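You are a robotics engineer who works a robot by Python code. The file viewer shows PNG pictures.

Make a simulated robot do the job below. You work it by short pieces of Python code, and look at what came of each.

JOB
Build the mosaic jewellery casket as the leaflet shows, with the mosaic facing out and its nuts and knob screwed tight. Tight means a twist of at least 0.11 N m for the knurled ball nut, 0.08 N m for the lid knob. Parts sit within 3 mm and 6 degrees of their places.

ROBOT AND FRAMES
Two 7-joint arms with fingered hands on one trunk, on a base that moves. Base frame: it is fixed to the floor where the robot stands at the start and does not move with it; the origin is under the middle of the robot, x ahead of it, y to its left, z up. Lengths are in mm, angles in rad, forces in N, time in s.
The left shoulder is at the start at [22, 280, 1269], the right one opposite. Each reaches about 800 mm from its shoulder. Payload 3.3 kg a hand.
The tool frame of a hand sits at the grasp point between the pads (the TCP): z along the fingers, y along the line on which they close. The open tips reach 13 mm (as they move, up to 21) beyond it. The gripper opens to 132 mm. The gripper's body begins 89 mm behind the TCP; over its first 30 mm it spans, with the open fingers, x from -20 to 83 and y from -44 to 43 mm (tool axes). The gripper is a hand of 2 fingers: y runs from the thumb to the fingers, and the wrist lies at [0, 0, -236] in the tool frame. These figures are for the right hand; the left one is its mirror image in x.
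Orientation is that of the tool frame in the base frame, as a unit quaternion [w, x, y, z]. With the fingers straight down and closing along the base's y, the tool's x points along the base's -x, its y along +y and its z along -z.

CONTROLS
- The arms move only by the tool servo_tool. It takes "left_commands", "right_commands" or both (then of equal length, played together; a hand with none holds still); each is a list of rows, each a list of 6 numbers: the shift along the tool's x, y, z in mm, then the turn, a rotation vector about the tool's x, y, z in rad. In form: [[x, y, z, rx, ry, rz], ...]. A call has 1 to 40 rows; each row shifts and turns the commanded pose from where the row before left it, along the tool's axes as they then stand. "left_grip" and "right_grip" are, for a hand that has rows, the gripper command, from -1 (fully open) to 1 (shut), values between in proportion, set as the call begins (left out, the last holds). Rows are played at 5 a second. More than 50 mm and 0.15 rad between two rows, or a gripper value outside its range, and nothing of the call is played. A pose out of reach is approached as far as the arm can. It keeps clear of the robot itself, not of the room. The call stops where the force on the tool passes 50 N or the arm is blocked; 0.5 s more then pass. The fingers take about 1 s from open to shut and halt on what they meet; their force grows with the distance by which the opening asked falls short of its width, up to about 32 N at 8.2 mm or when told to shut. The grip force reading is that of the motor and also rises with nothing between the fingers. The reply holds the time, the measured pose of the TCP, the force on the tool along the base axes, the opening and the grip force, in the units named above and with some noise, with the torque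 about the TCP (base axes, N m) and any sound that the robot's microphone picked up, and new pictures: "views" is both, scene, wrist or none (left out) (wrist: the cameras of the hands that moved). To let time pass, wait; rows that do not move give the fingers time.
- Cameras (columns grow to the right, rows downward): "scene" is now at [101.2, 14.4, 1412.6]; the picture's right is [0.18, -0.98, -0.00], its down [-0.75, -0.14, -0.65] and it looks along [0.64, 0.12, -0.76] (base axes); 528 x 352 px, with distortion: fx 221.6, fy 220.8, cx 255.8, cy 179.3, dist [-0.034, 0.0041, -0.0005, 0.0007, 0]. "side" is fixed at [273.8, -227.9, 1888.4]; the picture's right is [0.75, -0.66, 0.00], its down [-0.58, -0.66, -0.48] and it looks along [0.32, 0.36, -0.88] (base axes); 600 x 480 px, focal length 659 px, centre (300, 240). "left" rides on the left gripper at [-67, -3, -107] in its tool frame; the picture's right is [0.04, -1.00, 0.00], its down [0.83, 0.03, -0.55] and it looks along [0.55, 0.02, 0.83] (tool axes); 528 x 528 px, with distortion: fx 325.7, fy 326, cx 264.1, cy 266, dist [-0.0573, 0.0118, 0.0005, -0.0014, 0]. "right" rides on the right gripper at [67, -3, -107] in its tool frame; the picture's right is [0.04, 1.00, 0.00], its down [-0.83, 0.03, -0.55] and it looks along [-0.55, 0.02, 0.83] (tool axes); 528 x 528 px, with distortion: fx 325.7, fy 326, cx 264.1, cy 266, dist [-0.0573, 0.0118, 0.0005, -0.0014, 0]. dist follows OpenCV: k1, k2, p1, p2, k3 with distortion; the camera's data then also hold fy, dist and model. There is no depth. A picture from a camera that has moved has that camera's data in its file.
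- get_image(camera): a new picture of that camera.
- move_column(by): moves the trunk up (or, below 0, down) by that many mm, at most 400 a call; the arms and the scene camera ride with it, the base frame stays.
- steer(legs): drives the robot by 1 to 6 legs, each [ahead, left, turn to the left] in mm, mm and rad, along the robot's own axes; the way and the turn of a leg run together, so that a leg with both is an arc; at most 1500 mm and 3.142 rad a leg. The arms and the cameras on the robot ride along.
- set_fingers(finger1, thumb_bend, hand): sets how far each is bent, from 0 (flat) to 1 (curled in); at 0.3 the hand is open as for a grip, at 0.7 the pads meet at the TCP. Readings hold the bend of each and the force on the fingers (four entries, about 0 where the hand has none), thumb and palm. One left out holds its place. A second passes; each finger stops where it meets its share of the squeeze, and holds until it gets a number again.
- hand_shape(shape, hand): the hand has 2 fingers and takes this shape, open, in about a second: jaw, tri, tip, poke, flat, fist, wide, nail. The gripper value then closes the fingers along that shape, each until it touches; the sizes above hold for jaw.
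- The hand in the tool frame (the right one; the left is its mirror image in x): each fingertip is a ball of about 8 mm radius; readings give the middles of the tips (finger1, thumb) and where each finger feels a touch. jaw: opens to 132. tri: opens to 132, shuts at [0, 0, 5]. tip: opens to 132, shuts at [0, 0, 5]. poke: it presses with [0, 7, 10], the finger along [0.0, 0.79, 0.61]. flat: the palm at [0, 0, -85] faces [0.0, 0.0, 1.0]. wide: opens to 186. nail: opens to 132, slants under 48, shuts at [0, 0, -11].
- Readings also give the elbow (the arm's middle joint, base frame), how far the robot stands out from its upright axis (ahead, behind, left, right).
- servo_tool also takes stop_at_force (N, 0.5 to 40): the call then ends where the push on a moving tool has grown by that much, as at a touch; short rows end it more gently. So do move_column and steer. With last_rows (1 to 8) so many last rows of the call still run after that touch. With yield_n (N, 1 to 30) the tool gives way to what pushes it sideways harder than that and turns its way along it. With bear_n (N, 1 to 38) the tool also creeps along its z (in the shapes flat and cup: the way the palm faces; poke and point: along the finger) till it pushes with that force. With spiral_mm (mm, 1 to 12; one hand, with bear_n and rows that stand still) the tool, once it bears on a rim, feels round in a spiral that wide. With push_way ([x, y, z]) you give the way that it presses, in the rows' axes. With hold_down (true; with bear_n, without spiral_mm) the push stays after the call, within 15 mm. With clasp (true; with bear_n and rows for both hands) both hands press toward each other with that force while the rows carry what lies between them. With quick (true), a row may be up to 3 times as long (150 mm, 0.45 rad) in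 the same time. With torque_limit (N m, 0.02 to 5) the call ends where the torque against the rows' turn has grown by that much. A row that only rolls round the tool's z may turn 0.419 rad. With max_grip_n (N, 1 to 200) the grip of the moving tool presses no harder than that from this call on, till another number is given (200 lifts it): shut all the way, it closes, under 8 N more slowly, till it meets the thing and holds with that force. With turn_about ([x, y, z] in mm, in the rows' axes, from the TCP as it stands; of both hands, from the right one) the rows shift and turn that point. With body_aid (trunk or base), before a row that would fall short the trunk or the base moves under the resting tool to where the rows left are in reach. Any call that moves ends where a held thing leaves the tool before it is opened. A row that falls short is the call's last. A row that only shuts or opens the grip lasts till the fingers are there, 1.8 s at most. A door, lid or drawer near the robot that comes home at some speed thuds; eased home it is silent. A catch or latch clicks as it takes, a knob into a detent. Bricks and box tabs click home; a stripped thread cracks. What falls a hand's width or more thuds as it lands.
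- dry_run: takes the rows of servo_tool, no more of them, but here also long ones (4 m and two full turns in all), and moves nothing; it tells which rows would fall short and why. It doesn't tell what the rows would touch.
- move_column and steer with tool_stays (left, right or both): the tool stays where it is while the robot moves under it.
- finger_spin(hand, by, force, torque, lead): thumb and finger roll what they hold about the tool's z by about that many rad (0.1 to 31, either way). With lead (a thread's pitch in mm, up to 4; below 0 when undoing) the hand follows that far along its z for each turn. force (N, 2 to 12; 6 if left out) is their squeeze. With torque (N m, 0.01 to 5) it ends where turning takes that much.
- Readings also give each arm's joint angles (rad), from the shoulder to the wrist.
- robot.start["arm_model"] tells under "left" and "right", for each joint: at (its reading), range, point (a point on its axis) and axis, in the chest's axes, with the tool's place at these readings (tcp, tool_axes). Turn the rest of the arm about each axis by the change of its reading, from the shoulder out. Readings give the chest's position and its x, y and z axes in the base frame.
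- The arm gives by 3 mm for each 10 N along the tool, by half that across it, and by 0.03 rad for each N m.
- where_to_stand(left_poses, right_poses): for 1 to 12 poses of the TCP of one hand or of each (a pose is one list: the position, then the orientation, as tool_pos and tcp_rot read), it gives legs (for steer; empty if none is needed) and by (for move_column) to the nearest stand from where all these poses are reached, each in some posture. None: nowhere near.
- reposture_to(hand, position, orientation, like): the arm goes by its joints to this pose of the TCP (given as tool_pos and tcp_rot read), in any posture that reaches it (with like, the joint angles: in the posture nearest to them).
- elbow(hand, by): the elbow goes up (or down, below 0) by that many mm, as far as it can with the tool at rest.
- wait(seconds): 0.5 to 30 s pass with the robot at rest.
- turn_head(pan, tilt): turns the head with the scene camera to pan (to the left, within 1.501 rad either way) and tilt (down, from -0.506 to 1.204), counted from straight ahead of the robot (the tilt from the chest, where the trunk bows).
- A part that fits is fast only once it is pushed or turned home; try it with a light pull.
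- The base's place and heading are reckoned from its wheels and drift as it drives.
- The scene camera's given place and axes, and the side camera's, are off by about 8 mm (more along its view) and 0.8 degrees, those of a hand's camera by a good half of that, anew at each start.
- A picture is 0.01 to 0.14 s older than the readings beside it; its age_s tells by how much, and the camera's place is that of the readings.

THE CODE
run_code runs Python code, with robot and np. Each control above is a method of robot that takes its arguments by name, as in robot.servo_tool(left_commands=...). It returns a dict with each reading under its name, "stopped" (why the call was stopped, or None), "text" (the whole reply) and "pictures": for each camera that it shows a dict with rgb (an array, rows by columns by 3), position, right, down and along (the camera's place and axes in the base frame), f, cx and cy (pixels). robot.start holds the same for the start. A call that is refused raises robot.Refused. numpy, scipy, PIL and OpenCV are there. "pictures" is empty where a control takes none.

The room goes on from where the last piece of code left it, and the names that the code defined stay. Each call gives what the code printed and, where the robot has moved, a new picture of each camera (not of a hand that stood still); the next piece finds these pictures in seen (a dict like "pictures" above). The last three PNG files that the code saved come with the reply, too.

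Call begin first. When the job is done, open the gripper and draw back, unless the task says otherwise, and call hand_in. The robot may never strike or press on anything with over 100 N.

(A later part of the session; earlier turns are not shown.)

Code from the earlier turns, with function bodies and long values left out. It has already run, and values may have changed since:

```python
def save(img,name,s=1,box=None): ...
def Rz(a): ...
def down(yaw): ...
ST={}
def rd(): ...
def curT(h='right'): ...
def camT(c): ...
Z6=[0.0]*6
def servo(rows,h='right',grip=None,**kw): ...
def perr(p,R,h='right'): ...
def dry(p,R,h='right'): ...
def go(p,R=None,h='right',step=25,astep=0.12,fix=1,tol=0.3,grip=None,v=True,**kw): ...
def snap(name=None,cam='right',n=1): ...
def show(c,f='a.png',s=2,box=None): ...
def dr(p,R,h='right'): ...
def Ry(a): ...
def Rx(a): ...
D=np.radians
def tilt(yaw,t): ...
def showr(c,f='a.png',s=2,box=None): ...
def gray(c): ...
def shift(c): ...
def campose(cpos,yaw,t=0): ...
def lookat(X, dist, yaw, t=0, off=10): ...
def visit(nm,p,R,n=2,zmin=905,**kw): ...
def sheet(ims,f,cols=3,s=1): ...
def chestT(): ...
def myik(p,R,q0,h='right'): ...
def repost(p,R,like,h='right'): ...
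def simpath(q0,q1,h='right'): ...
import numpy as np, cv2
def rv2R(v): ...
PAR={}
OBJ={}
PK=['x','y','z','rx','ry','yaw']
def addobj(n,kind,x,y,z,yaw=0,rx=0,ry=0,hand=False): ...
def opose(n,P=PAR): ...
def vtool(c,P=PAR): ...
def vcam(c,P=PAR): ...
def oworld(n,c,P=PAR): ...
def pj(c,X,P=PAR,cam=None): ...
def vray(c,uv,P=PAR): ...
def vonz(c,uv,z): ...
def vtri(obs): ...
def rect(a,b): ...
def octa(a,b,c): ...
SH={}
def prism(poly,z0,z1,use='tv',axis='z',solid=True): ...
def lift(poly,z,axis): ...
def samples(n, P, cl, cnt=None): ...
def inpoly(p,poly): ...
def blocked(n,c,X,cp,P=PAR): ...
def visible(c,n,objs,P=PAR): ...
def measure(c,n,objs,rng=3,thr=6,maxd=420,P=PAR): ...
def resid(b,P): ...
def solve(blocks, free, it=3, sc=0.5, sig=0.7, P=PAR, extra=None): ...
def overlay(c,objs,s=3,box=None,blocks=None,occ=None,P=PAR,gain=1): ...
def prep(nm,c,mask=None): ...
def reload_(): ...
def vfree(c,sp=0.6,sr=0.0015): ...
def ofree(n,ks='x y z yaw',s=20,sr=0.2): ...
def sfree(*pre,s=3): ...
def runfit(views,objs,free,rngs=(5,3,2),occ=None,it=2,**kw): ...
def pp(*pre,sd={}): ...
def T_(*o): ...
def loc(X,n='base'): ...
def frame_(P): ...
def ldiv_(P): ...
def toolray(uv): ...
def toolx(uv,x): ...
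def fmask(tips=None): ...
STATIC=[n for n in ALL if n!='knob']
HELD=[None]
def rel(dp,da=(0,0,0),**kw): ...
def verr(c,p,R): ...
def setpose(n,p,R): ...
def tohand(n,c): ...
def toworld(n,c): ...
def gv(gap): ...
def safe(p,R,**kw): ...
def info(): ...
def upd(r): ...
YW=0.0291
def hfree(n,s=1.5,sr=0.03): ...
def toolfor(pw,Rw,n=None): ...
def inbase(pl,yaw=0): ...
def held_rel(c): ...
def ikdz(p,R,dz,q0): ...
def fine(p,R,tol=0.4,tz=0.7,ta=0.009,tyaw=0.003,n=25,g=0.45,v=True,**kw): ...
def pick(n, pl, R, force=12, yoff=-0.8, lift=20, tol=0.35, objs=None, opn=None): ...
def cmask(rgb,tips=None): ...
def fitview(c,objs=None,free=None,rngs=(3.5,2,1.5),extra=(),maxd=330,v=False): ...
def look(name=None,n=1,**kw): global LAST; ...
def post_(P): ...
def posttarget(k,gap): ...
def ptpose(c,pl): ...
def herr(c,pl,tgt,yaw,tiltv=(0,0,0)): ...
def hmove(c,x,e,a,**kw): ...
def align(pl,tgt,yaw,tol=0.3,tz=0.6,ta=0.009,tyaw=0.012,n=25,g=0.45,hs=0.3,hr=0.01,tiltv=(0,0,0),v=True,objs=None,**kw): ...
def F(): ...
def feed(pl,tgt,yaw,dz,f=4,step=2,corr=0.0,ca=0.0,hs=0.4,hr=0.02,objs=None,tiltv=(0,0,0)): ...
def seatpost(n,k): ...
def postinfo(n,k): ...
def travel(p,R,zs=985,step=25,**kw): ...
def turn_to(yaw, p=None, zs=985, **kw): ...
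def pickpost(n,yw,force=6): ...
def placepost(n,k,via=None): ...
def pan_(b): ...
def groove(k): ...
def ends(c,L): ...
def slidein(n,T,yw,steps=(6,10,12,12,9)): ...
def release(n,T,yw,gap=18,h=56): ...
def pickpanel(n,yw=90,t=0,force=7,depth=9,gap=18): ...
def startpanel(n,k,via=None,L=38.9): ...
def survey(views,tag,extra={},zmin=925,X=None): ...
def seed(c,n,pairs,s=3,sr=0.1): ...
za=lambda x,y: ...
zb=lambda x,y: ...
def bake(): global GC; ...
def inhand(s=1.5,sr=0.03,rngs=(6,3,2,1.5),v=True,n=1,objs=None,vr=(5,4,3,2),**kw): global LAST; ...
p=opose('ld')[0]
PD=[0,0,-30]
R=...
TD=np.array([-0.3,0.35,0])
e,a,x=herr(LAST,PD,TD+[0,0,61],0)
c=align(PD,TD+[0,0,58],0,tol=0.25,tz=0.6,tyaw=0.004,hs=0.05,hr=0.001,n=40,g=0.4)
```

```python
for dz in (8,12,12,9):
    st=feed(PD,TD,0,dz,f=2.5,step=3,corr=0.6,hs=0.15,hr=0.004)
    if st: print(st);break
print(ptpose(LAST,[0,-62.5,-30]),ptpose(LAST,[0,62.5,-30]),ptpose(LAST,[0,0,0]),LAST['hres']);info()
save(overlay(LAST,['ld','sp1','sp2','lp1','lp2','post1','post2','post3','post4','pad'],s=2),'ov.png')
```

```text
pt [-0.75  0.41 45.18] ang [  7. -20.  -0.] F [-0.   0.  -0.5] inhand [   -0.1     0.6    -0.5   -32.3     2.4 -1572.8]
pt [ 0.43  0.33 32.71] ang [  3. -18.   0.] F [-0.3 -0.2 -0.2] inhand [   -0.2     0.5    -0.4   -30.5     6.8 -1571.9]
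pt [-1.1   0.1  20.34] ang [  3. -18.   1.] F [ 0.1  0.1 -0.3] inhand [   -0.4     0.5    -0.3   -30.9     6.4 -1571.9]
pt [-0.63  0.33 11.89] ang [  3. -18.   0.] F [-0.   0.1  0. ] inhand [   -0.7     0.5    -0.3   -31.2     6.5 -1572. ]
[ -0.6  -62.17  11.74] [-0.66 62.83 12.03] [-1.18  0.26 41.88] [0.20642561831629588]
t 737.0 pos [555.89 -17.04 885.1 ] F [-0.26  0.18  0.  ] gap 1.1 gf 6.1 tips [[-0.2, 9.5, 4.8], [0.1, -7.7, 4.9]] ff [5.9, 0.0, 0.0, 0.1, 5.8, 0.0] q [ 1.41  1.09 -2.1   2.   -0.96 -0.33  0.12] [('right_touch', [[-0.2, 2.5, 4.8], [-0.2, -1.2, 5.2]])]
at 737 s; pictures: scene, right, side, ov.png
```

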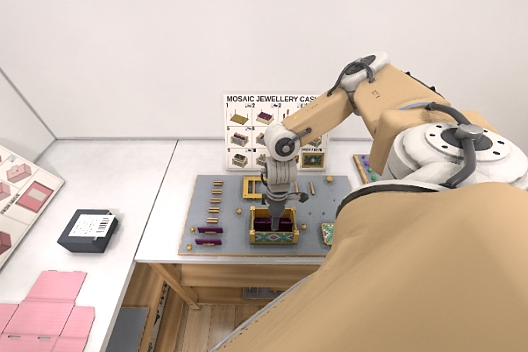

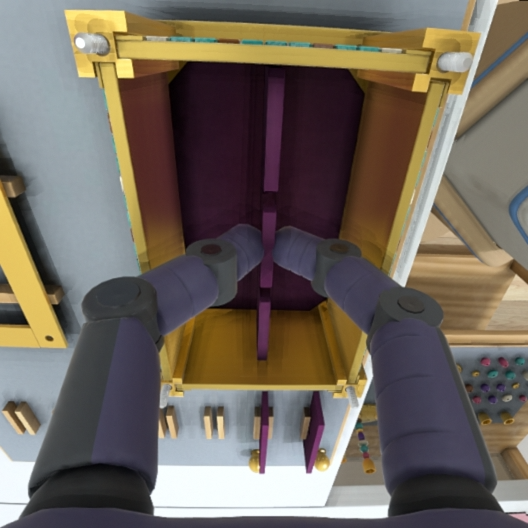

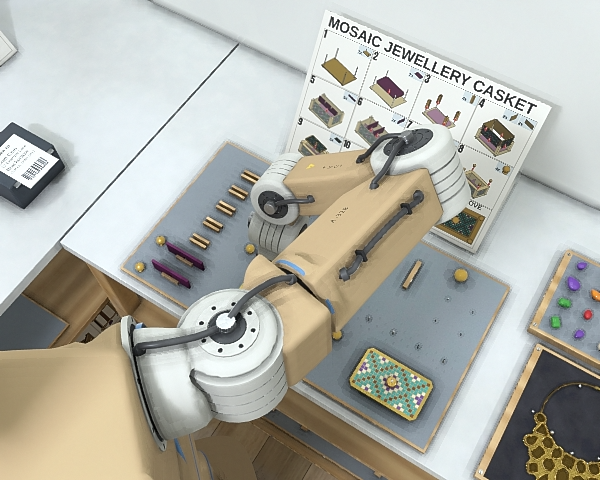

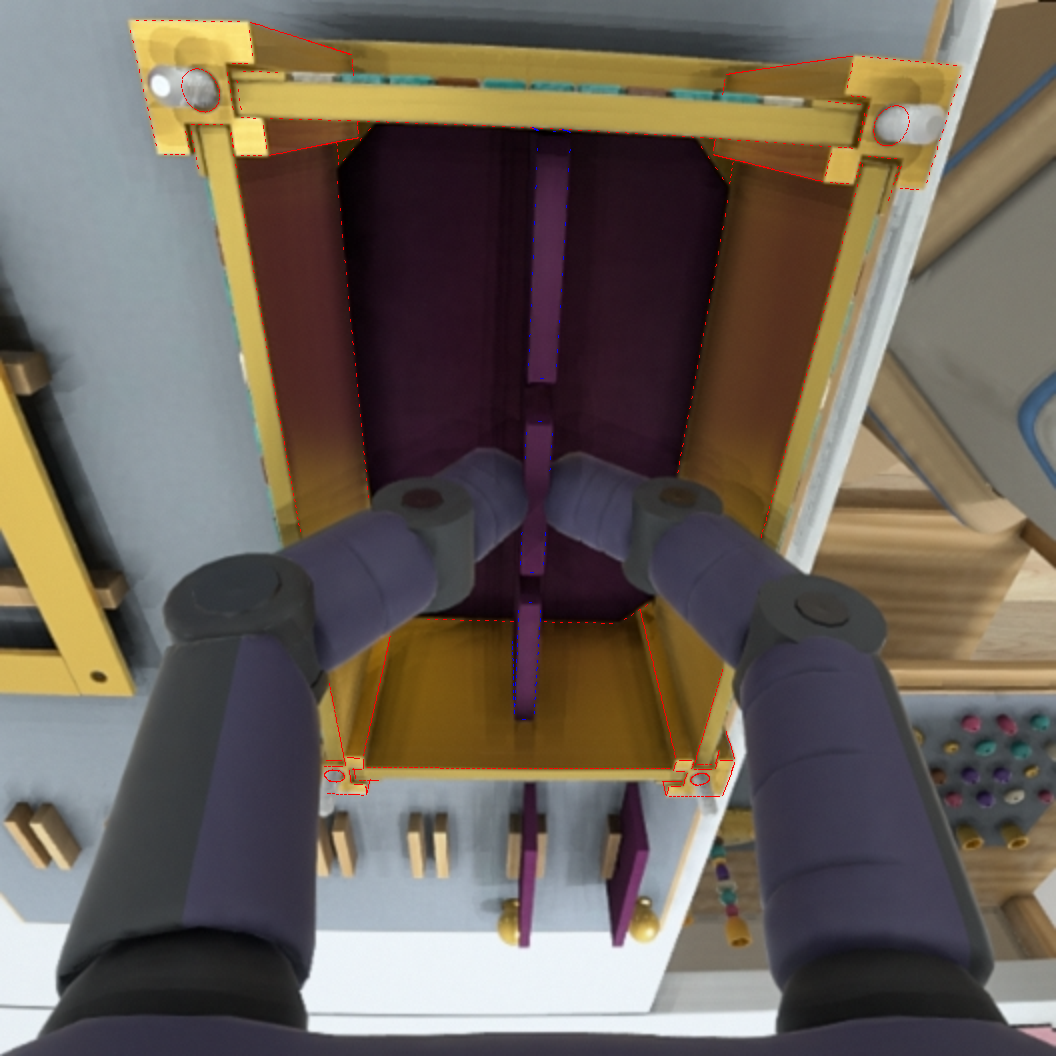

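```python
def sethand(n,v):
    for k,x in zip(PK,v): PAR[n+'.'+k]=x
sethand('ld',[-0.05,0.5,-0.45,-0.018,0.006,-1.5722])
PMD=[0,0,-15]
c=align(PMD,TD+[0,0,15+8.2],0,tol=0.25,tz=0.6,tyaw=0.003,hs=0.01,hr=0.0002,n=30,g=0.4,stop_at_force=2.5);print(c['ok'],ptpose(c,[0,-62.5,-30]),ptpose(c,[0,62.5,-30]),c['hres']);info()
z=ptpose(c,PD)[2]
st=feed(PMD,TD,0,z-5.7,f=2,step=0.7,corr=0.3,hs=0.01,hr=0.0002);print(st,ptpose(LAST,[0,-62.5,-30]),ptpose(LAST,[0,62.5,-30]),ptpose(LAST,[0,0,0]));info()
save(overlay(LAST,['ld','sp1','sp2','lp1','lp2','post1','post2','post3','post4','pad'],s=2),'ov.png')
```

```text
align [1.04, 0.45, 0.25, 0.32, 0.36, 0.47, 0.84, 0.2] [ 0.07  0.19 -0.  ] [-2.7  5.2 -0.5]
ld x=-0.05 y=0.49 z=-0.45 rx=-0.0180 ry=0.0060 yaw=-1.5721
True [ -0.27 -62.3    8.04] [-0.33 62.7   8.36] [0.2390189327719332]
t 740.5 pos [557.96 -18.17 881.5 ] F [ 0.14 -0.25 -1.  ] gap 1.1 gf 6.5 tips [[-0.2, 9.5, 4.8], [0.1, -7.7, 4.9]] ff [5.8, 0.1, 0.0, 0.0, 5.9, 0.0] q [ 1.4   1.09 -2.1   1.99 -0.95 -0.33  0.1 ] [('right_touch', [[0.2, 2.9, 5.1], [0.0, -1.7, 5.4]])]
pt [-0.63  0.02 20.77] ang [ 2. -5.  0.] F [ 0.3 -0.4  0.5] inhand [   -0.1     0.5    -0.4   -18.      6.  -1572.2]
None [ -0.52 -62.45   5.64] [-0.57 62.55  5.91] [-0.71 -0.02 35.77]
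t 742.1 pos [557.57 -16.28 878.4 ] F [-0.28 -0.96  0.3 ] gap 0.1 gf 6.6 tips [[0.0, 8.7, 6.3], [0.1, -7.7, 4.9]] ff [5.3, 0.0, 0.0, 0.0, 5.3, 0.1] q [ 1.4   1.09 -2.1   1.98 -0.94 -0.33  0.1 ] [('right_touch', [[0.2, 2.5, 5.8], [-0.2, -1.8, 5.5]])]
at 742 s; pictures: scene, right, side, ov.png
```

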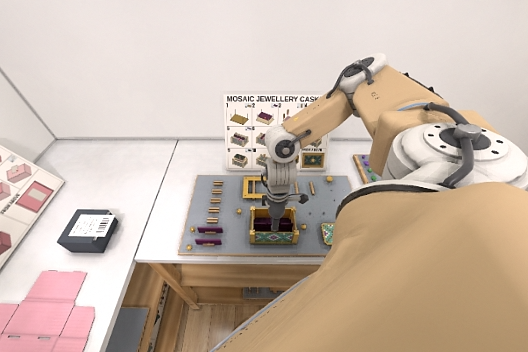

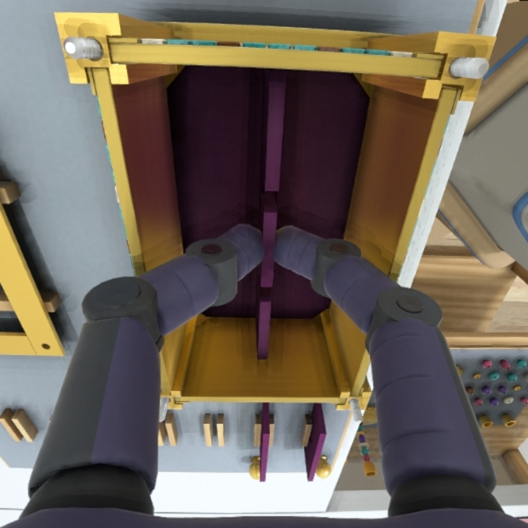

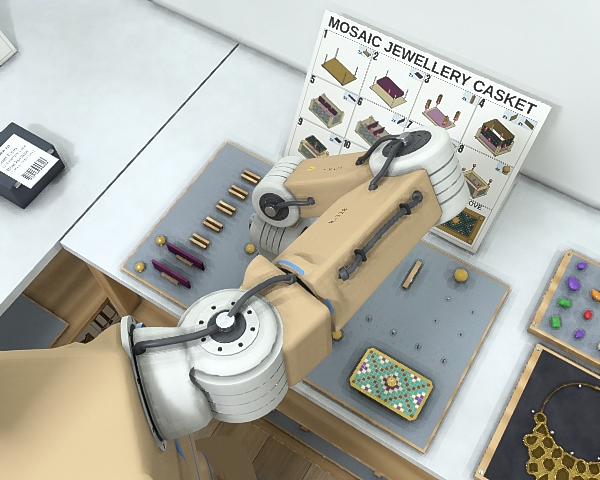

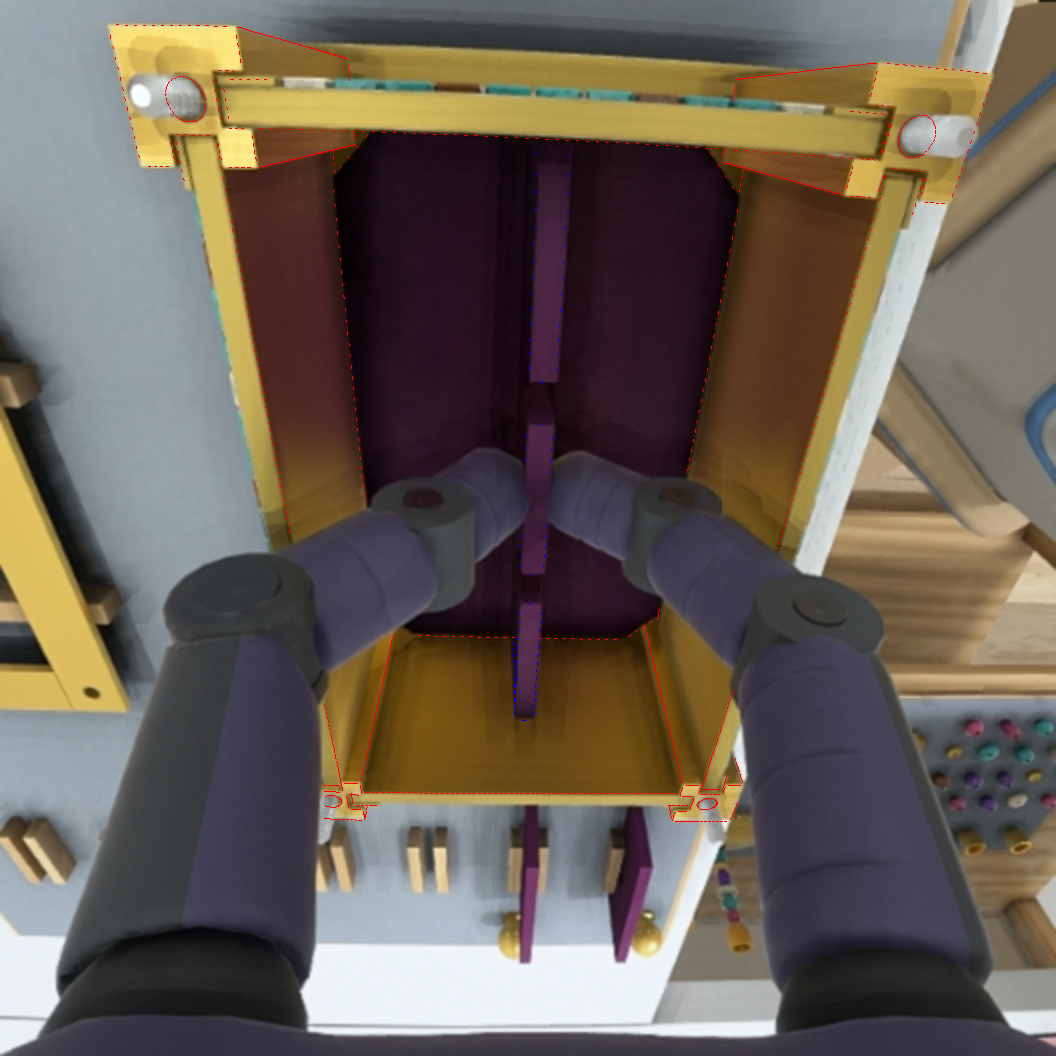

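```python
r=servo([Z6]*4,grip=gv(8.5));info()
c=look(v=False,rngs=(4,3,2,1.5));im1=overlay(c,['sp2','lp1','lp2'],s=2,box=(130,40,400,400))
if ST['right_opening'] if 'right_opening' in ST else True:
    pass
print([k for k in ST])
save(im1,'ov.png')
```

```text
t 743.9 pos [557.76 -16.34 878.3 ] F [ 2.   -0.27 -0.3 ] gap 8.1 gf 0.1 tips [[0.3, 12.4, 5.4], [0.0, -11.9, 4.7]] ff [0.9, 0.1, 0.1, 0.1, 0.1, 0.0] q [ 1.4   1.09 -2.1   1.98 -0.94 -0.33  0.1 ] [('right_touch', [[0.1, 41.6, -18.3], None])]
['stopped', 'text', 't', 'left_tool_pos', 'left_tcp_rot', 'left_force', 'left_mean force', 'left_moment', 'left_finger_gap', 'left_grasp_force', 'left_shape', 'left_bend', 'left_finger forces', 'left_fingertips', 'left_joint angles', 'left_elbow', 'right_tool_pos', 'right_tcp_rot', 'right_force', 'right_mean force', 'right_moment', 'right_finger_gap', 'right_grasp_force', 'right_shape', 'right_bend', 'right_finger forces', 'right_fingertips', 'right_touch', 'right_joint angles', 'right_elbow', "right joints allow a turn about the tool's z of", 'trunk travel left (down, up)', 'robot x, y, heading', 'stands out', 'chest position', 'chest axes', 'head pan, tilt']
at 744 s; pictures: scene, right, side, ov.png
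```

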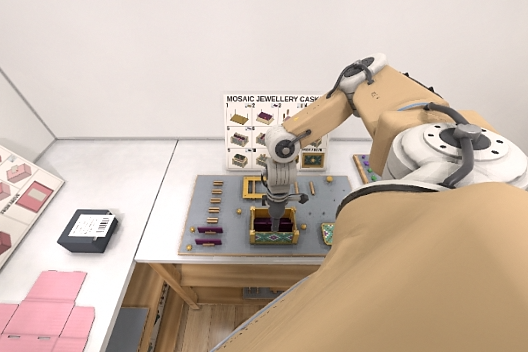

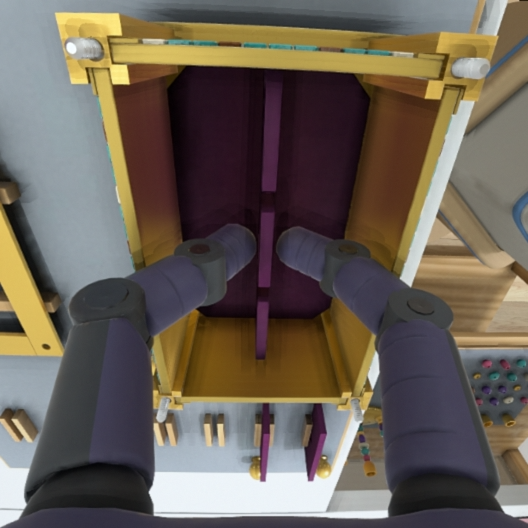

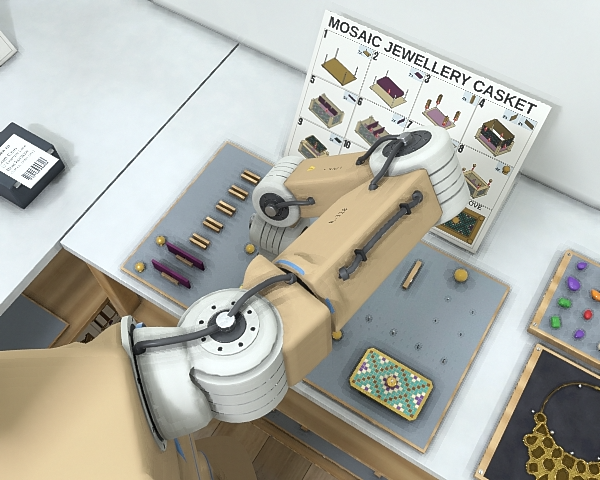

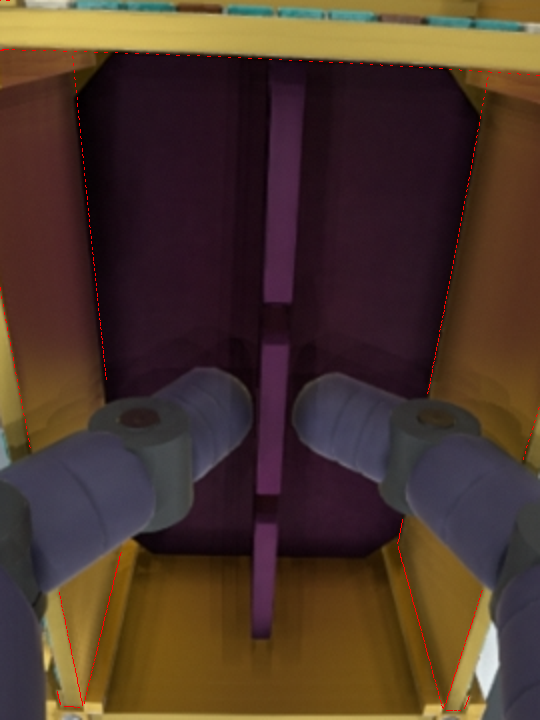

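```python
OBJ['ld']['hand']=False;HELD[0]=None;setpose('ld',*inbase([-0.3,0,35.9],0));STATIC.append('ld');OBJ['ld']['grp']=True
rel([0,0,12],step=3);info();rel([0,0,45],step=10)
ex={}
ex.update(ofree('ld','x y z rx ry yaw',s=1,sr=0.02))
for n in ['sp1','sp2','lp1','lp2']: ex.update(ofree(n,'x y',s=0.3))
PV,sd=survey([(180,90,0,10),(180,50,0,10),(170,5,-8,10),(180,135,0,10)],'l5',extra=ex,X=inbase([0,0,36])[0],zmin=915)
for n in ['ld','sp1','sp2','lp1','lp2']: print(n,loc(opose(n)[0]),np.round([PAR[n+'.rx']*1000,PAR[n+'.ry']*1000,(PAR[n+'.yaw']-PAR['base.yaw'])*1000],1))
pp('base')
save(np.hstack([overlay(c,[o for o in STATIC if o!='mat'],s=2,box=(64,20,464,420)) for c in PV[0:3]]),'ov.png')
```

```text
t 745.3 pos [558.48 -18.53 891.1 ] F [ 0.29  0.64 -0.3 ] gap 7.3 gf 0.1 tips [[-0.7, 13.4, 6.3], [0.0, -11.9, 4.7]] ff [0.0, 0.0, 0.0, 0.0, 0.0, 0.0] q [ 1.43  1.11 -2.09  2.02 -0.98 -0.32  0.12] []
l50 [555.12 -22.55 938.8 ] [ 1.58  1.18 -2.04  2.19 -1.18 -0.26  0.28]
l51 [552.46 -19.89 936.  ] [ 1.52  1.16 -1.98  2.19 -1.21 -0.28  1.  ]
l52 too low [562.95 -14.1  927.02]
l53 [559.43 -24.54 935.  ] [ 1.58  1.18 -2.06  2.17 -1.16 -0.27 -0.53]
n 5490 mad px 0.197
ld [ 0.26  0.03 35.33] [-0.5  0.3 -0.5]
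sp1 [-0.71 66.5  55.86] [   -4.8    -3.7 -1568.6]
sp2 [ -0.43 -65.59  56.06] [   2.8    0.1 1569.8]
lp1 [-43.25  -0.16  56.09] [ 0.6 -6.4 -1.5]
lp2 [42.53 -0.28 55.97] [   -1.7     0.5 -3139.9]
base x=557.30 y=-17.59 z=842.49 rx=0.0000 ry=0.0000 yaw=0.0292
at 755 s; pictures: scene, right, side
```

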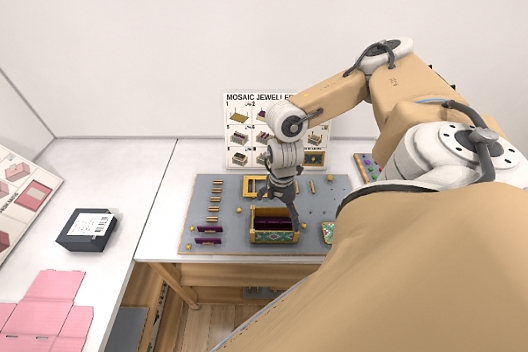

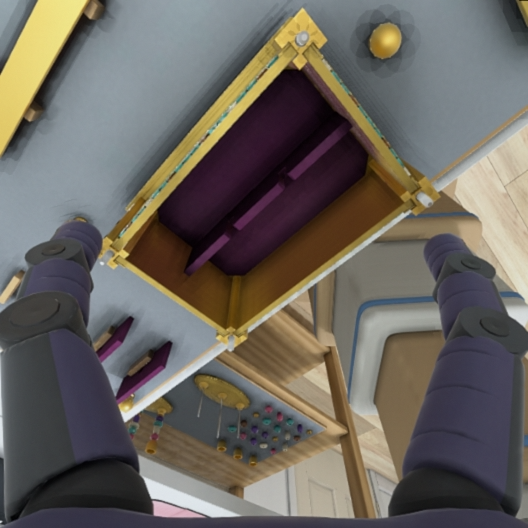

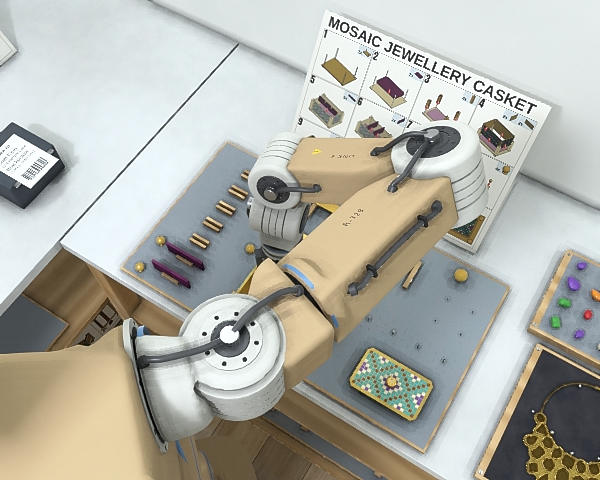

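```python
def pickdiv(n,off=15,depth=4.2,force=7):
    R=Rz(YW)@tilt(D(90),0);p,Ro=opose(n);g=p+Ro@[0,off,0]
    travel(g+[0,0,22],R,zs=955,grip=gv(18));c=look(v=True,rngs=(5,3,2,1.5))
    c=pick(n,g-[0,0,depth],R,force=force,yoff=0.3,lift=5,tol=0.4)
    robot.wait(seconds=4);c=inhand(rngs=(3,2,1.5),s=1,sr=0.03,n=2)
    return c
c=pickdiv('sd1')
save(overlay(LAST,['sd1','sd2','nut2','nut1'],s=2),'ov.png')
```

```text
{'sd1': (76, 0.23), 'sd2': (64, 0.16), 'nut2': (27, 0.3), 'mat': (107, 0.07)} corr [-0.18  0.11  0.49 -0.53  1.27  0.72]
fine [0.58, 0.43, 0.65, 0.65, 0.62, 0.69, 0.42, 0.35] [-0.3  -0.18 -0.35] [-0.5  1.   1.9]
sd1 x=-15.18 y=0.57 z=-1.15 rx=0.0010 ry=0.0002 yaw=-1.5686
t 766.5 pos [543.39 202.45 859.6 ] F [-0.47 -0.18 -0.4 ] gap 0.7 gf 6.9 tips [[0.1, 9.7, 5.0], [0.3, -8.7, 5.1]] ff [6.7, 0.1, 0.1, 0.0, 6.7, 0.0] q [ 1.35  0.35 -1.94  1.21 -1.07 -0.05  0.18] [('right_touch', [[-0.3, 3.5, 4.8], [0.7, -2.6, 5.8]])]
t 767.0 pos [542.75 203.47 867.1 ] F [ 0.48 -0.14 -0.8 ] gap 0.6 gf 7.0 tips [[0.1, 9.7, 5.0], [0.3, -8.7, 5.1]] ff [6.6, 0.0, 0.0, 0.1, 6.7, 0.0] q [ 1.36  0.36 -1.93  1.24 -1.09 -0.06  0.19] [('right_touch', [[0.5, 2.7, 5.3], [0.2, -1.5, 5.0]])]
{'sd2': (64, 0.18), 'nut2': (23, 0.3), 'mat': (108, 0.09), 'sd1': (82, 0.13)} corr [ 0.44 -0.53 -0.35 -0.21 -0.8   0.21]
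sd1 x=-15.07(0.16) y=0.64(0.045) z=-0.70(0.52) rx=-0.0169(0.0062) ry=-0.0087(0.012) yaw=-1.5701(0.0016)
{'sd2': (68, 0.18), 'nut2': (24, 0.41), 'mat': (111, 0.06), 'sd1': (82, 0.15)} corr [ 0.23 -0.84 -0.59 -0.54 -0.32  0.38]
sd1 x=-15.05(0.17) y=0.63(0.046) z=-0.58(0.53) rx=-0.0166(0.006) ry=-0.0085(0.012) yaw=-1.5699(0.0016)
at 771 s; pictures: scene, right, side, ov.png
```

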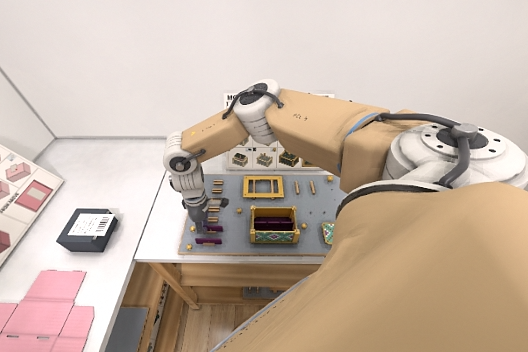

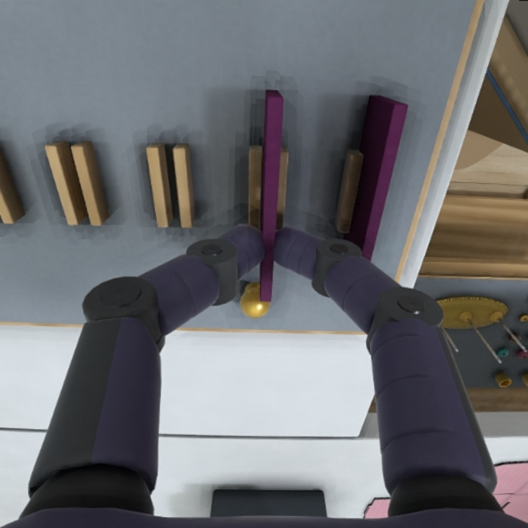

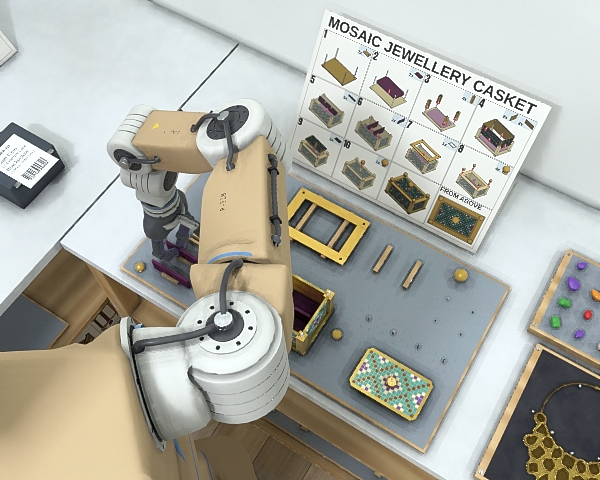

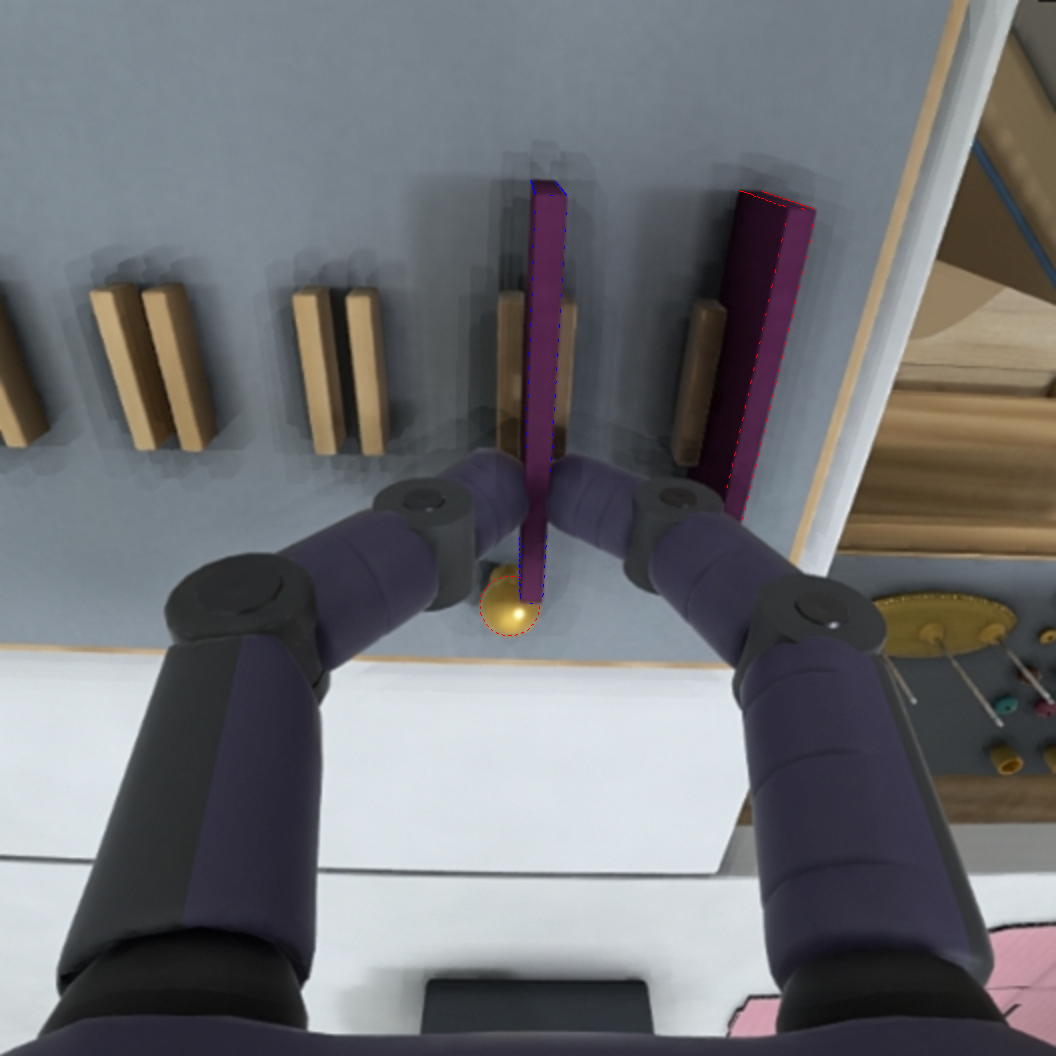

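```python
def overdiv(n,y):
    rel([0,0,14],step=6);c=inhand(rngs=(3,2,1.5),s=0.7,sr=0.015,n=3)
    H0=[PAR[n+'.'+k] for k in PK]
    p0,R0=curT();safe([p0[0],p0[1],960],R0,step=15)
    pT,R=toolfor(*inbase([-0.3,y,30+72],-np.pi/2));print(pT)
    safe([pT[0],pT[1],960],R,step=15,astep=0.08);safe(pT,R,step=10);info()
    c=inhand(rngs=(3,2,1.5),s=0.3,sr=0.01,n=2)
    print(ptpose(c,[0,-39.55,-30]),ptpose(c,[0,39.55,-30]))
    return H0
CAS=['ld','sp1','sp2','lp1','lp2','post1','post2','post3','post4','pad']
H0=overdiv('sd1',21.05)
save(overlay(LAST,['sd1']+CAS,s=2),'ov.png')
```

```text
{'sd2': (68, 0.16), 'nut2': (10, 0.64), 'mat': (107, 0.07), 'sd1': (84, 0.13)} corr [ 0.55 -0.28 -0.03  0.26 -0.42  0.47]
sd1 x=-15.03(0.16) y=0.65(0.043) z=-0.68(0.45) rx=-0.0173(0.0053) ry=-0.0067(0.0093) yaw=-1.5693(0.0015)
[571.43   3.2  945.06]
t 779.5 pos [570.04   3.93 943.6 ] F [ 0.46  0.49 -0.8 ] gap 0.3 gf 7.3 tips [[0.7, 9.0, 6.3], [0.3, -7.0, 3.8]] ff [6.5, 0.1, 0.0, 0.1, 6.5, 0.0] q [ 1.57  1.13 -1.95  2.11 -1.22 -0.2   1.81] [('right_touch', [[-0.1, 4.5, 5.3], [-0.5, -1.4, 5.1]])]
{'base': (78, 0.14), 'frm': (307, 0.17), 'sd2': (19, 0.13), 'nut3': (24, 0.21), 'nut4': (19, 0.22), 'mat': (37, 0.19), 'pad': (88, 0.33), 'post1': (251, 0.4), 'post2': (38, 0.48), 'post3': (241, 0.38), 'post4': (117, 0.19), 'sp1': (80, 0.19), 'sp2': (82, 0.1), 'lp1': (280, 0.26), 'lp2': (44, 0.19), 'ld': (107, 0.17), 'sd1': (84, 0.26)} corr [-0.39  0.54  0.33  0.55  1.01  1.01]
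sd1 x=-14.91(0.12) y=1.29(0.048) z=-0.63(0.28) rx=-0.0386(0.0075) ry=-0.0178(0.0075) yaw=-1.5729(0.0018)
[-41.28  22.23  70.06] [37.81 22.14 71.25]
at 779 s; pictures: scene, right, side, ov.png
```

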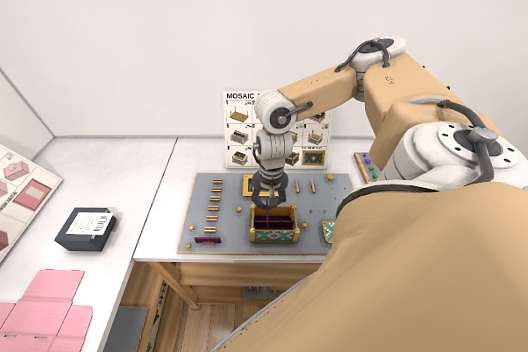

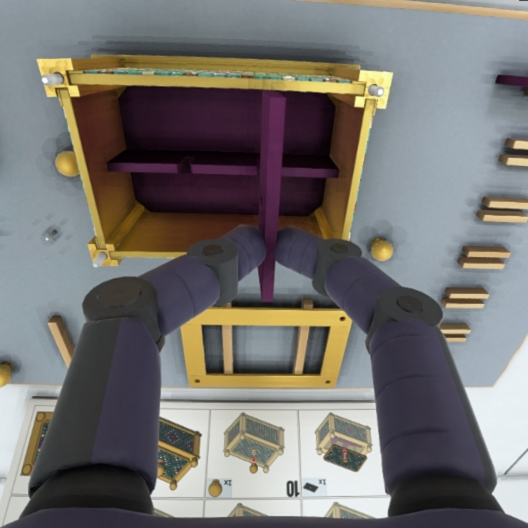

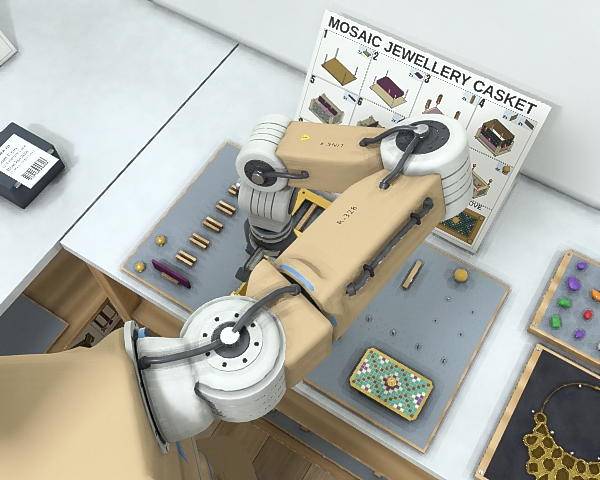

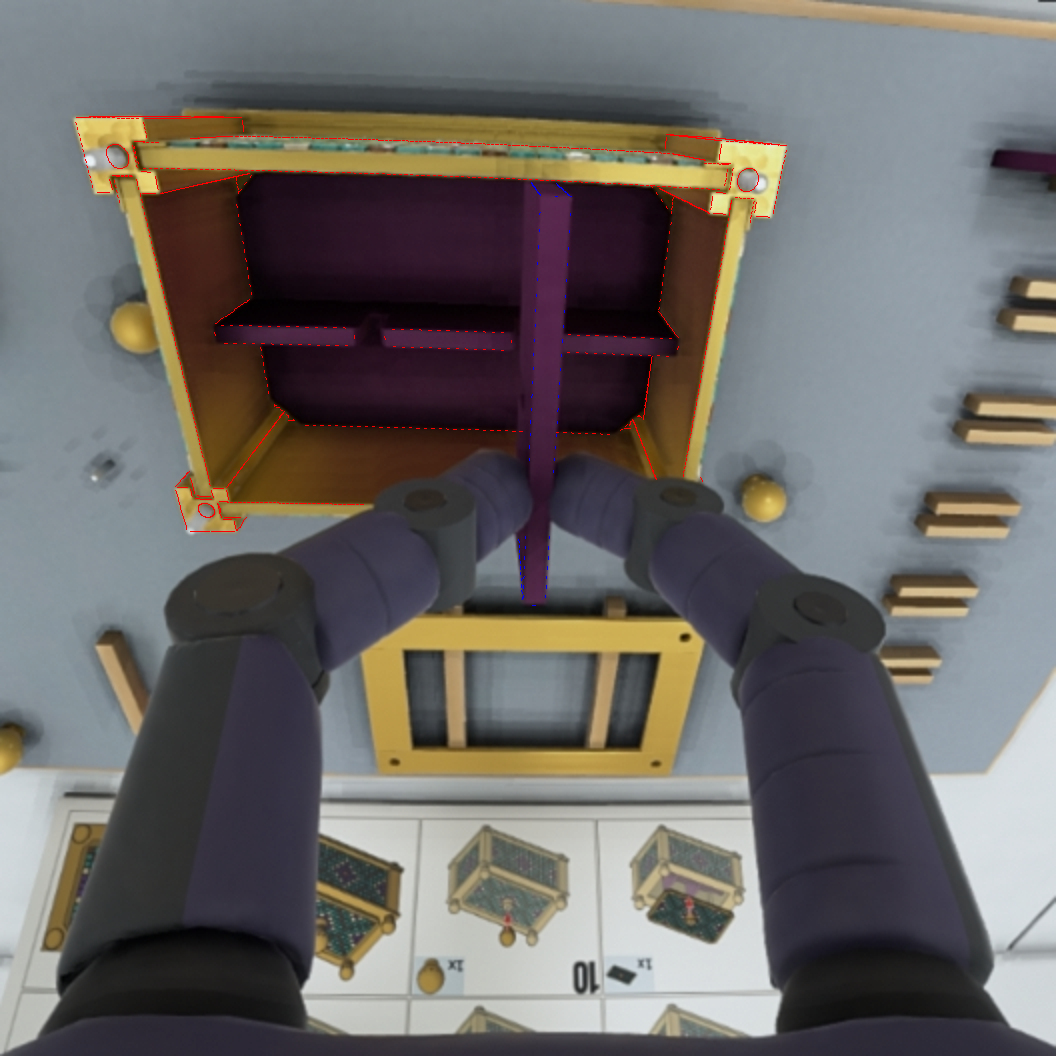

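```python
SH['sdiv']=lambda P:[prism(rect(2.39,39.55),-30,0,'tvb')]
out=[]
for rx0 in (-0.06,-0.1,-0.14):
    sethand('sd1',[-15,1.3,-0.7,rx0,-0.007,-1.571])
    c=inhand(rngs=(3,2,1.5),s=0.7,sr=0.03,n=4,v=False);pp('sd1');print(c['hres'],[(b['n'],len(b['i'])) for b in c['B'] if b['n']=='sd1'])
    out.append(overlay(c,['sd1'],s=4,box=(230,75,310,315),gain=2))
out.append(overlay(c,[],s=4,box=(230,75,310,315),gain=2))
save(np.hstack(out),'ov.png')
for i in range(3): rd();print(ST['right_fingertips'],ST['right_bend'],ST['right_touch'])
```

```text
sd1 x=-15.10 y=1.35 z=-0.39 rx=-0.0779 ry=0.0006 yaw=-1.5693
[0.13314076972692734] [('sd1', 108)]
sd1 x=-15.09 y=1.36 z=-0.43 rx=-0.0785 ry=-0.0003 yaw=-1.5694
[0.12247035532603778] [('sd1', 111)]
sd1 x=-15.10 y=1.38 z=-0.50 rx=-0.0798 ry=-0.0038 yaw=-1.5693
[0.11936235346931984] [('sd1', 107)]
[[0.7, 9.0, 6.3], [0.3, -7.0, 3.8]] [0.69, 0.71] [[-0.2, 3.6, 4.8], [-0.2, -0.7, 5.1]]
[[0.7, 9.0, 6.3], [0.3, -7.0, 3.8]] [0.69, 0.71] [[-0.4, 4.0, 5.5], [0.1, -1.1, 5.4]]
[[0.7, 9.0, 6.3], [0.3, -7.0, 3.8]] [0.69, 0.71] [[0.1, 3.9, 5.0], [-0.6, -0.7, 5.5]]
at 781 s; pictures: scene, side, ov.png
```

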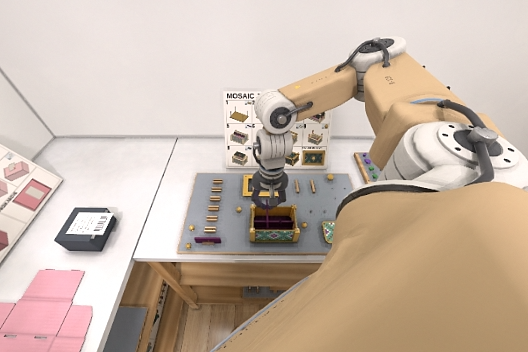

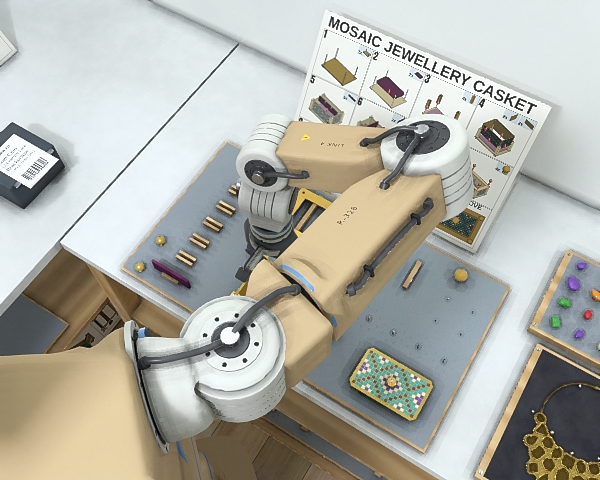

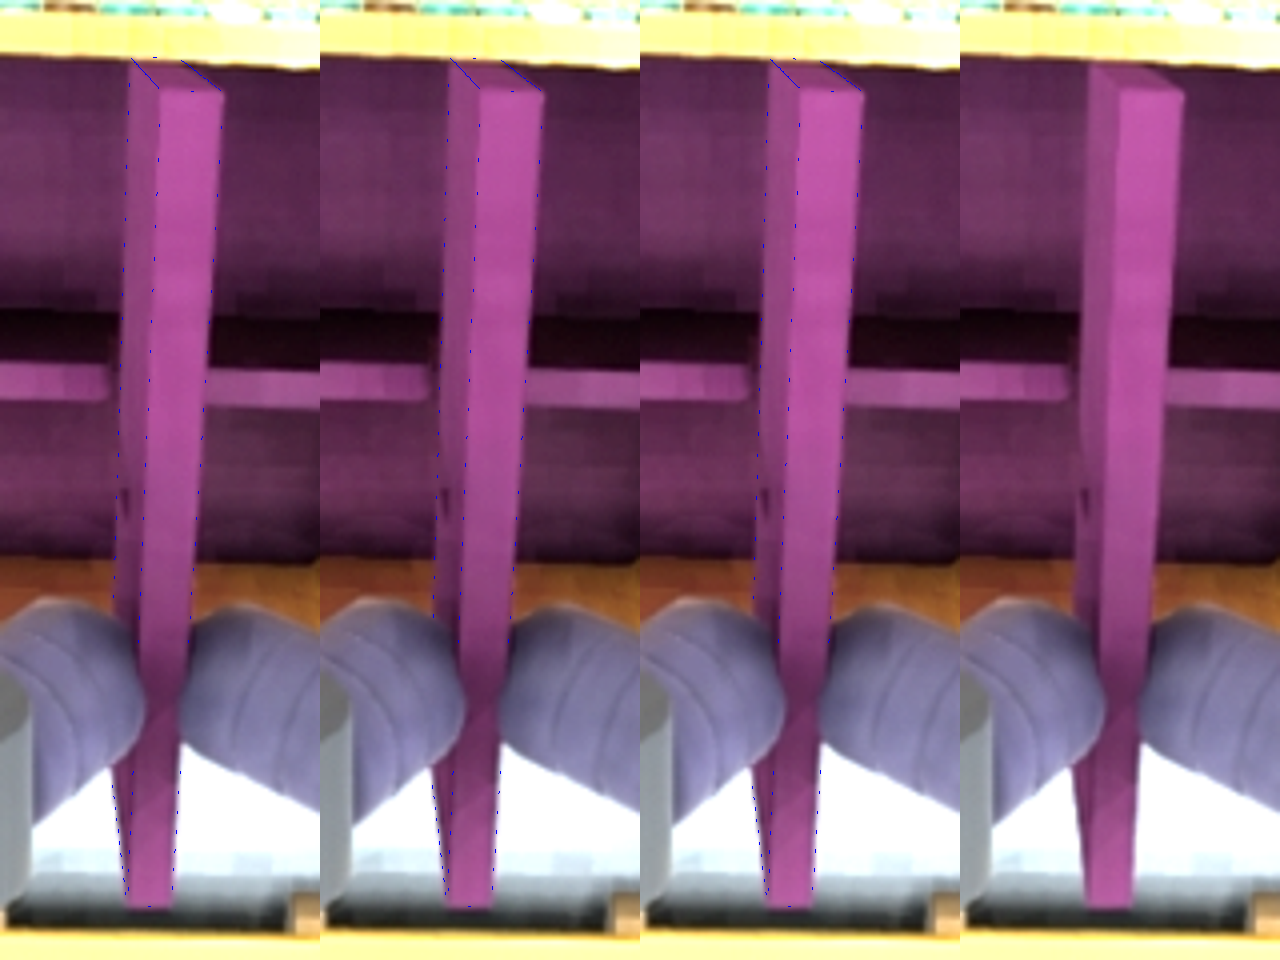

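```python
YD=-np.pi/2
TS=np.array([-0.3,21.05,0])
e,a,x=herr(LAST,PD,TS+[0,0,62],YD);print(e,a);hmove(LAST,x,e,a,step=3,astep=0.02,stop_at_force=2)
c=inhand(rngs=(3,2,1.5),s=0.3,sr=0.02,n=3)
c=align(PD,TS+[0,0,58],YD,tol=0.25,tz=0.6,tyaw=0.005,hs=0.1,hr=0.004,n=40,g=0.4);print(c['ok'],ptpose(c,[0,-39.55,-30]),ptpose(c,[0,39.55,-30]),c['hres']);info()
save(overlay(LAST,['sd1']+CAS,s=3,box=(150,50,400,330),gain=1.6),'ov.png')
```

```text
[ 2.05  0.07 -8.83] [ 0.06  0.   -0.  ]
{'base': (78, 0.13), 'frm': (350, 0.22), 'sd2': (33, 0.1), 'nut3': (26, 0.19), 'nut4': (21, 0.22), 'mat': (39, 1.13), 'pad': (90, 0.34), 'post1': (181, 0.44), 'post2': (34, 0.47), 'post3': (189, 0.28), 'post4': (114, 0.23), 'sp1': (63, 0.07), 'sp2': (84, 0.14), 'lp1': (316, 0.42), 'lp2': (41, 0.19), 'ld': (107, 0.2), 'sd1': (103, 0.12)} corr [ 0.27 -0.51 -0.29  0.16  0.28  1.28]
sd1 x=-15.08(0.12) y=1.08(0.043) z=-0.51(0.27) rx=-0.0664(0.0033) ry=-0.0080(0.0076) yaw=-1.5695(0.0015)
align [1.74, 0.58, 0.48, 0.26, 0.2] [ 0.2  -0.02 -0.44] [-5.6  0.3 -1.8]
sd1 x=-15.07 y=1.07 z=-0.53 rx=-0.0654 ry=-0.0085 yaw=-1.5697
True [-40.05  21.    58.42] [39.05 21.15 58.46] [0.13082492264316742]
t 784.3 pos [571.52   3.29 931.9 ] F [ 0.33  0.42 -0.8 ] gap 0.3 gf 7.1 tips [[-0.4, 9.0, 4.7], [-0.9, -8.1, 4.5]] ff [7.1, 0.0, 0.0, 0.0, 7.2, 0.1] q [ 1.52  1.19 -1.95  2.1  -1.13 -0.24  1.72] [('right_touch', [[-0.1, 2.4, 4.7], [0.5, -2.4, 4.9]])]
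at 784 s; pictures: scene, right, side, ov.png
```

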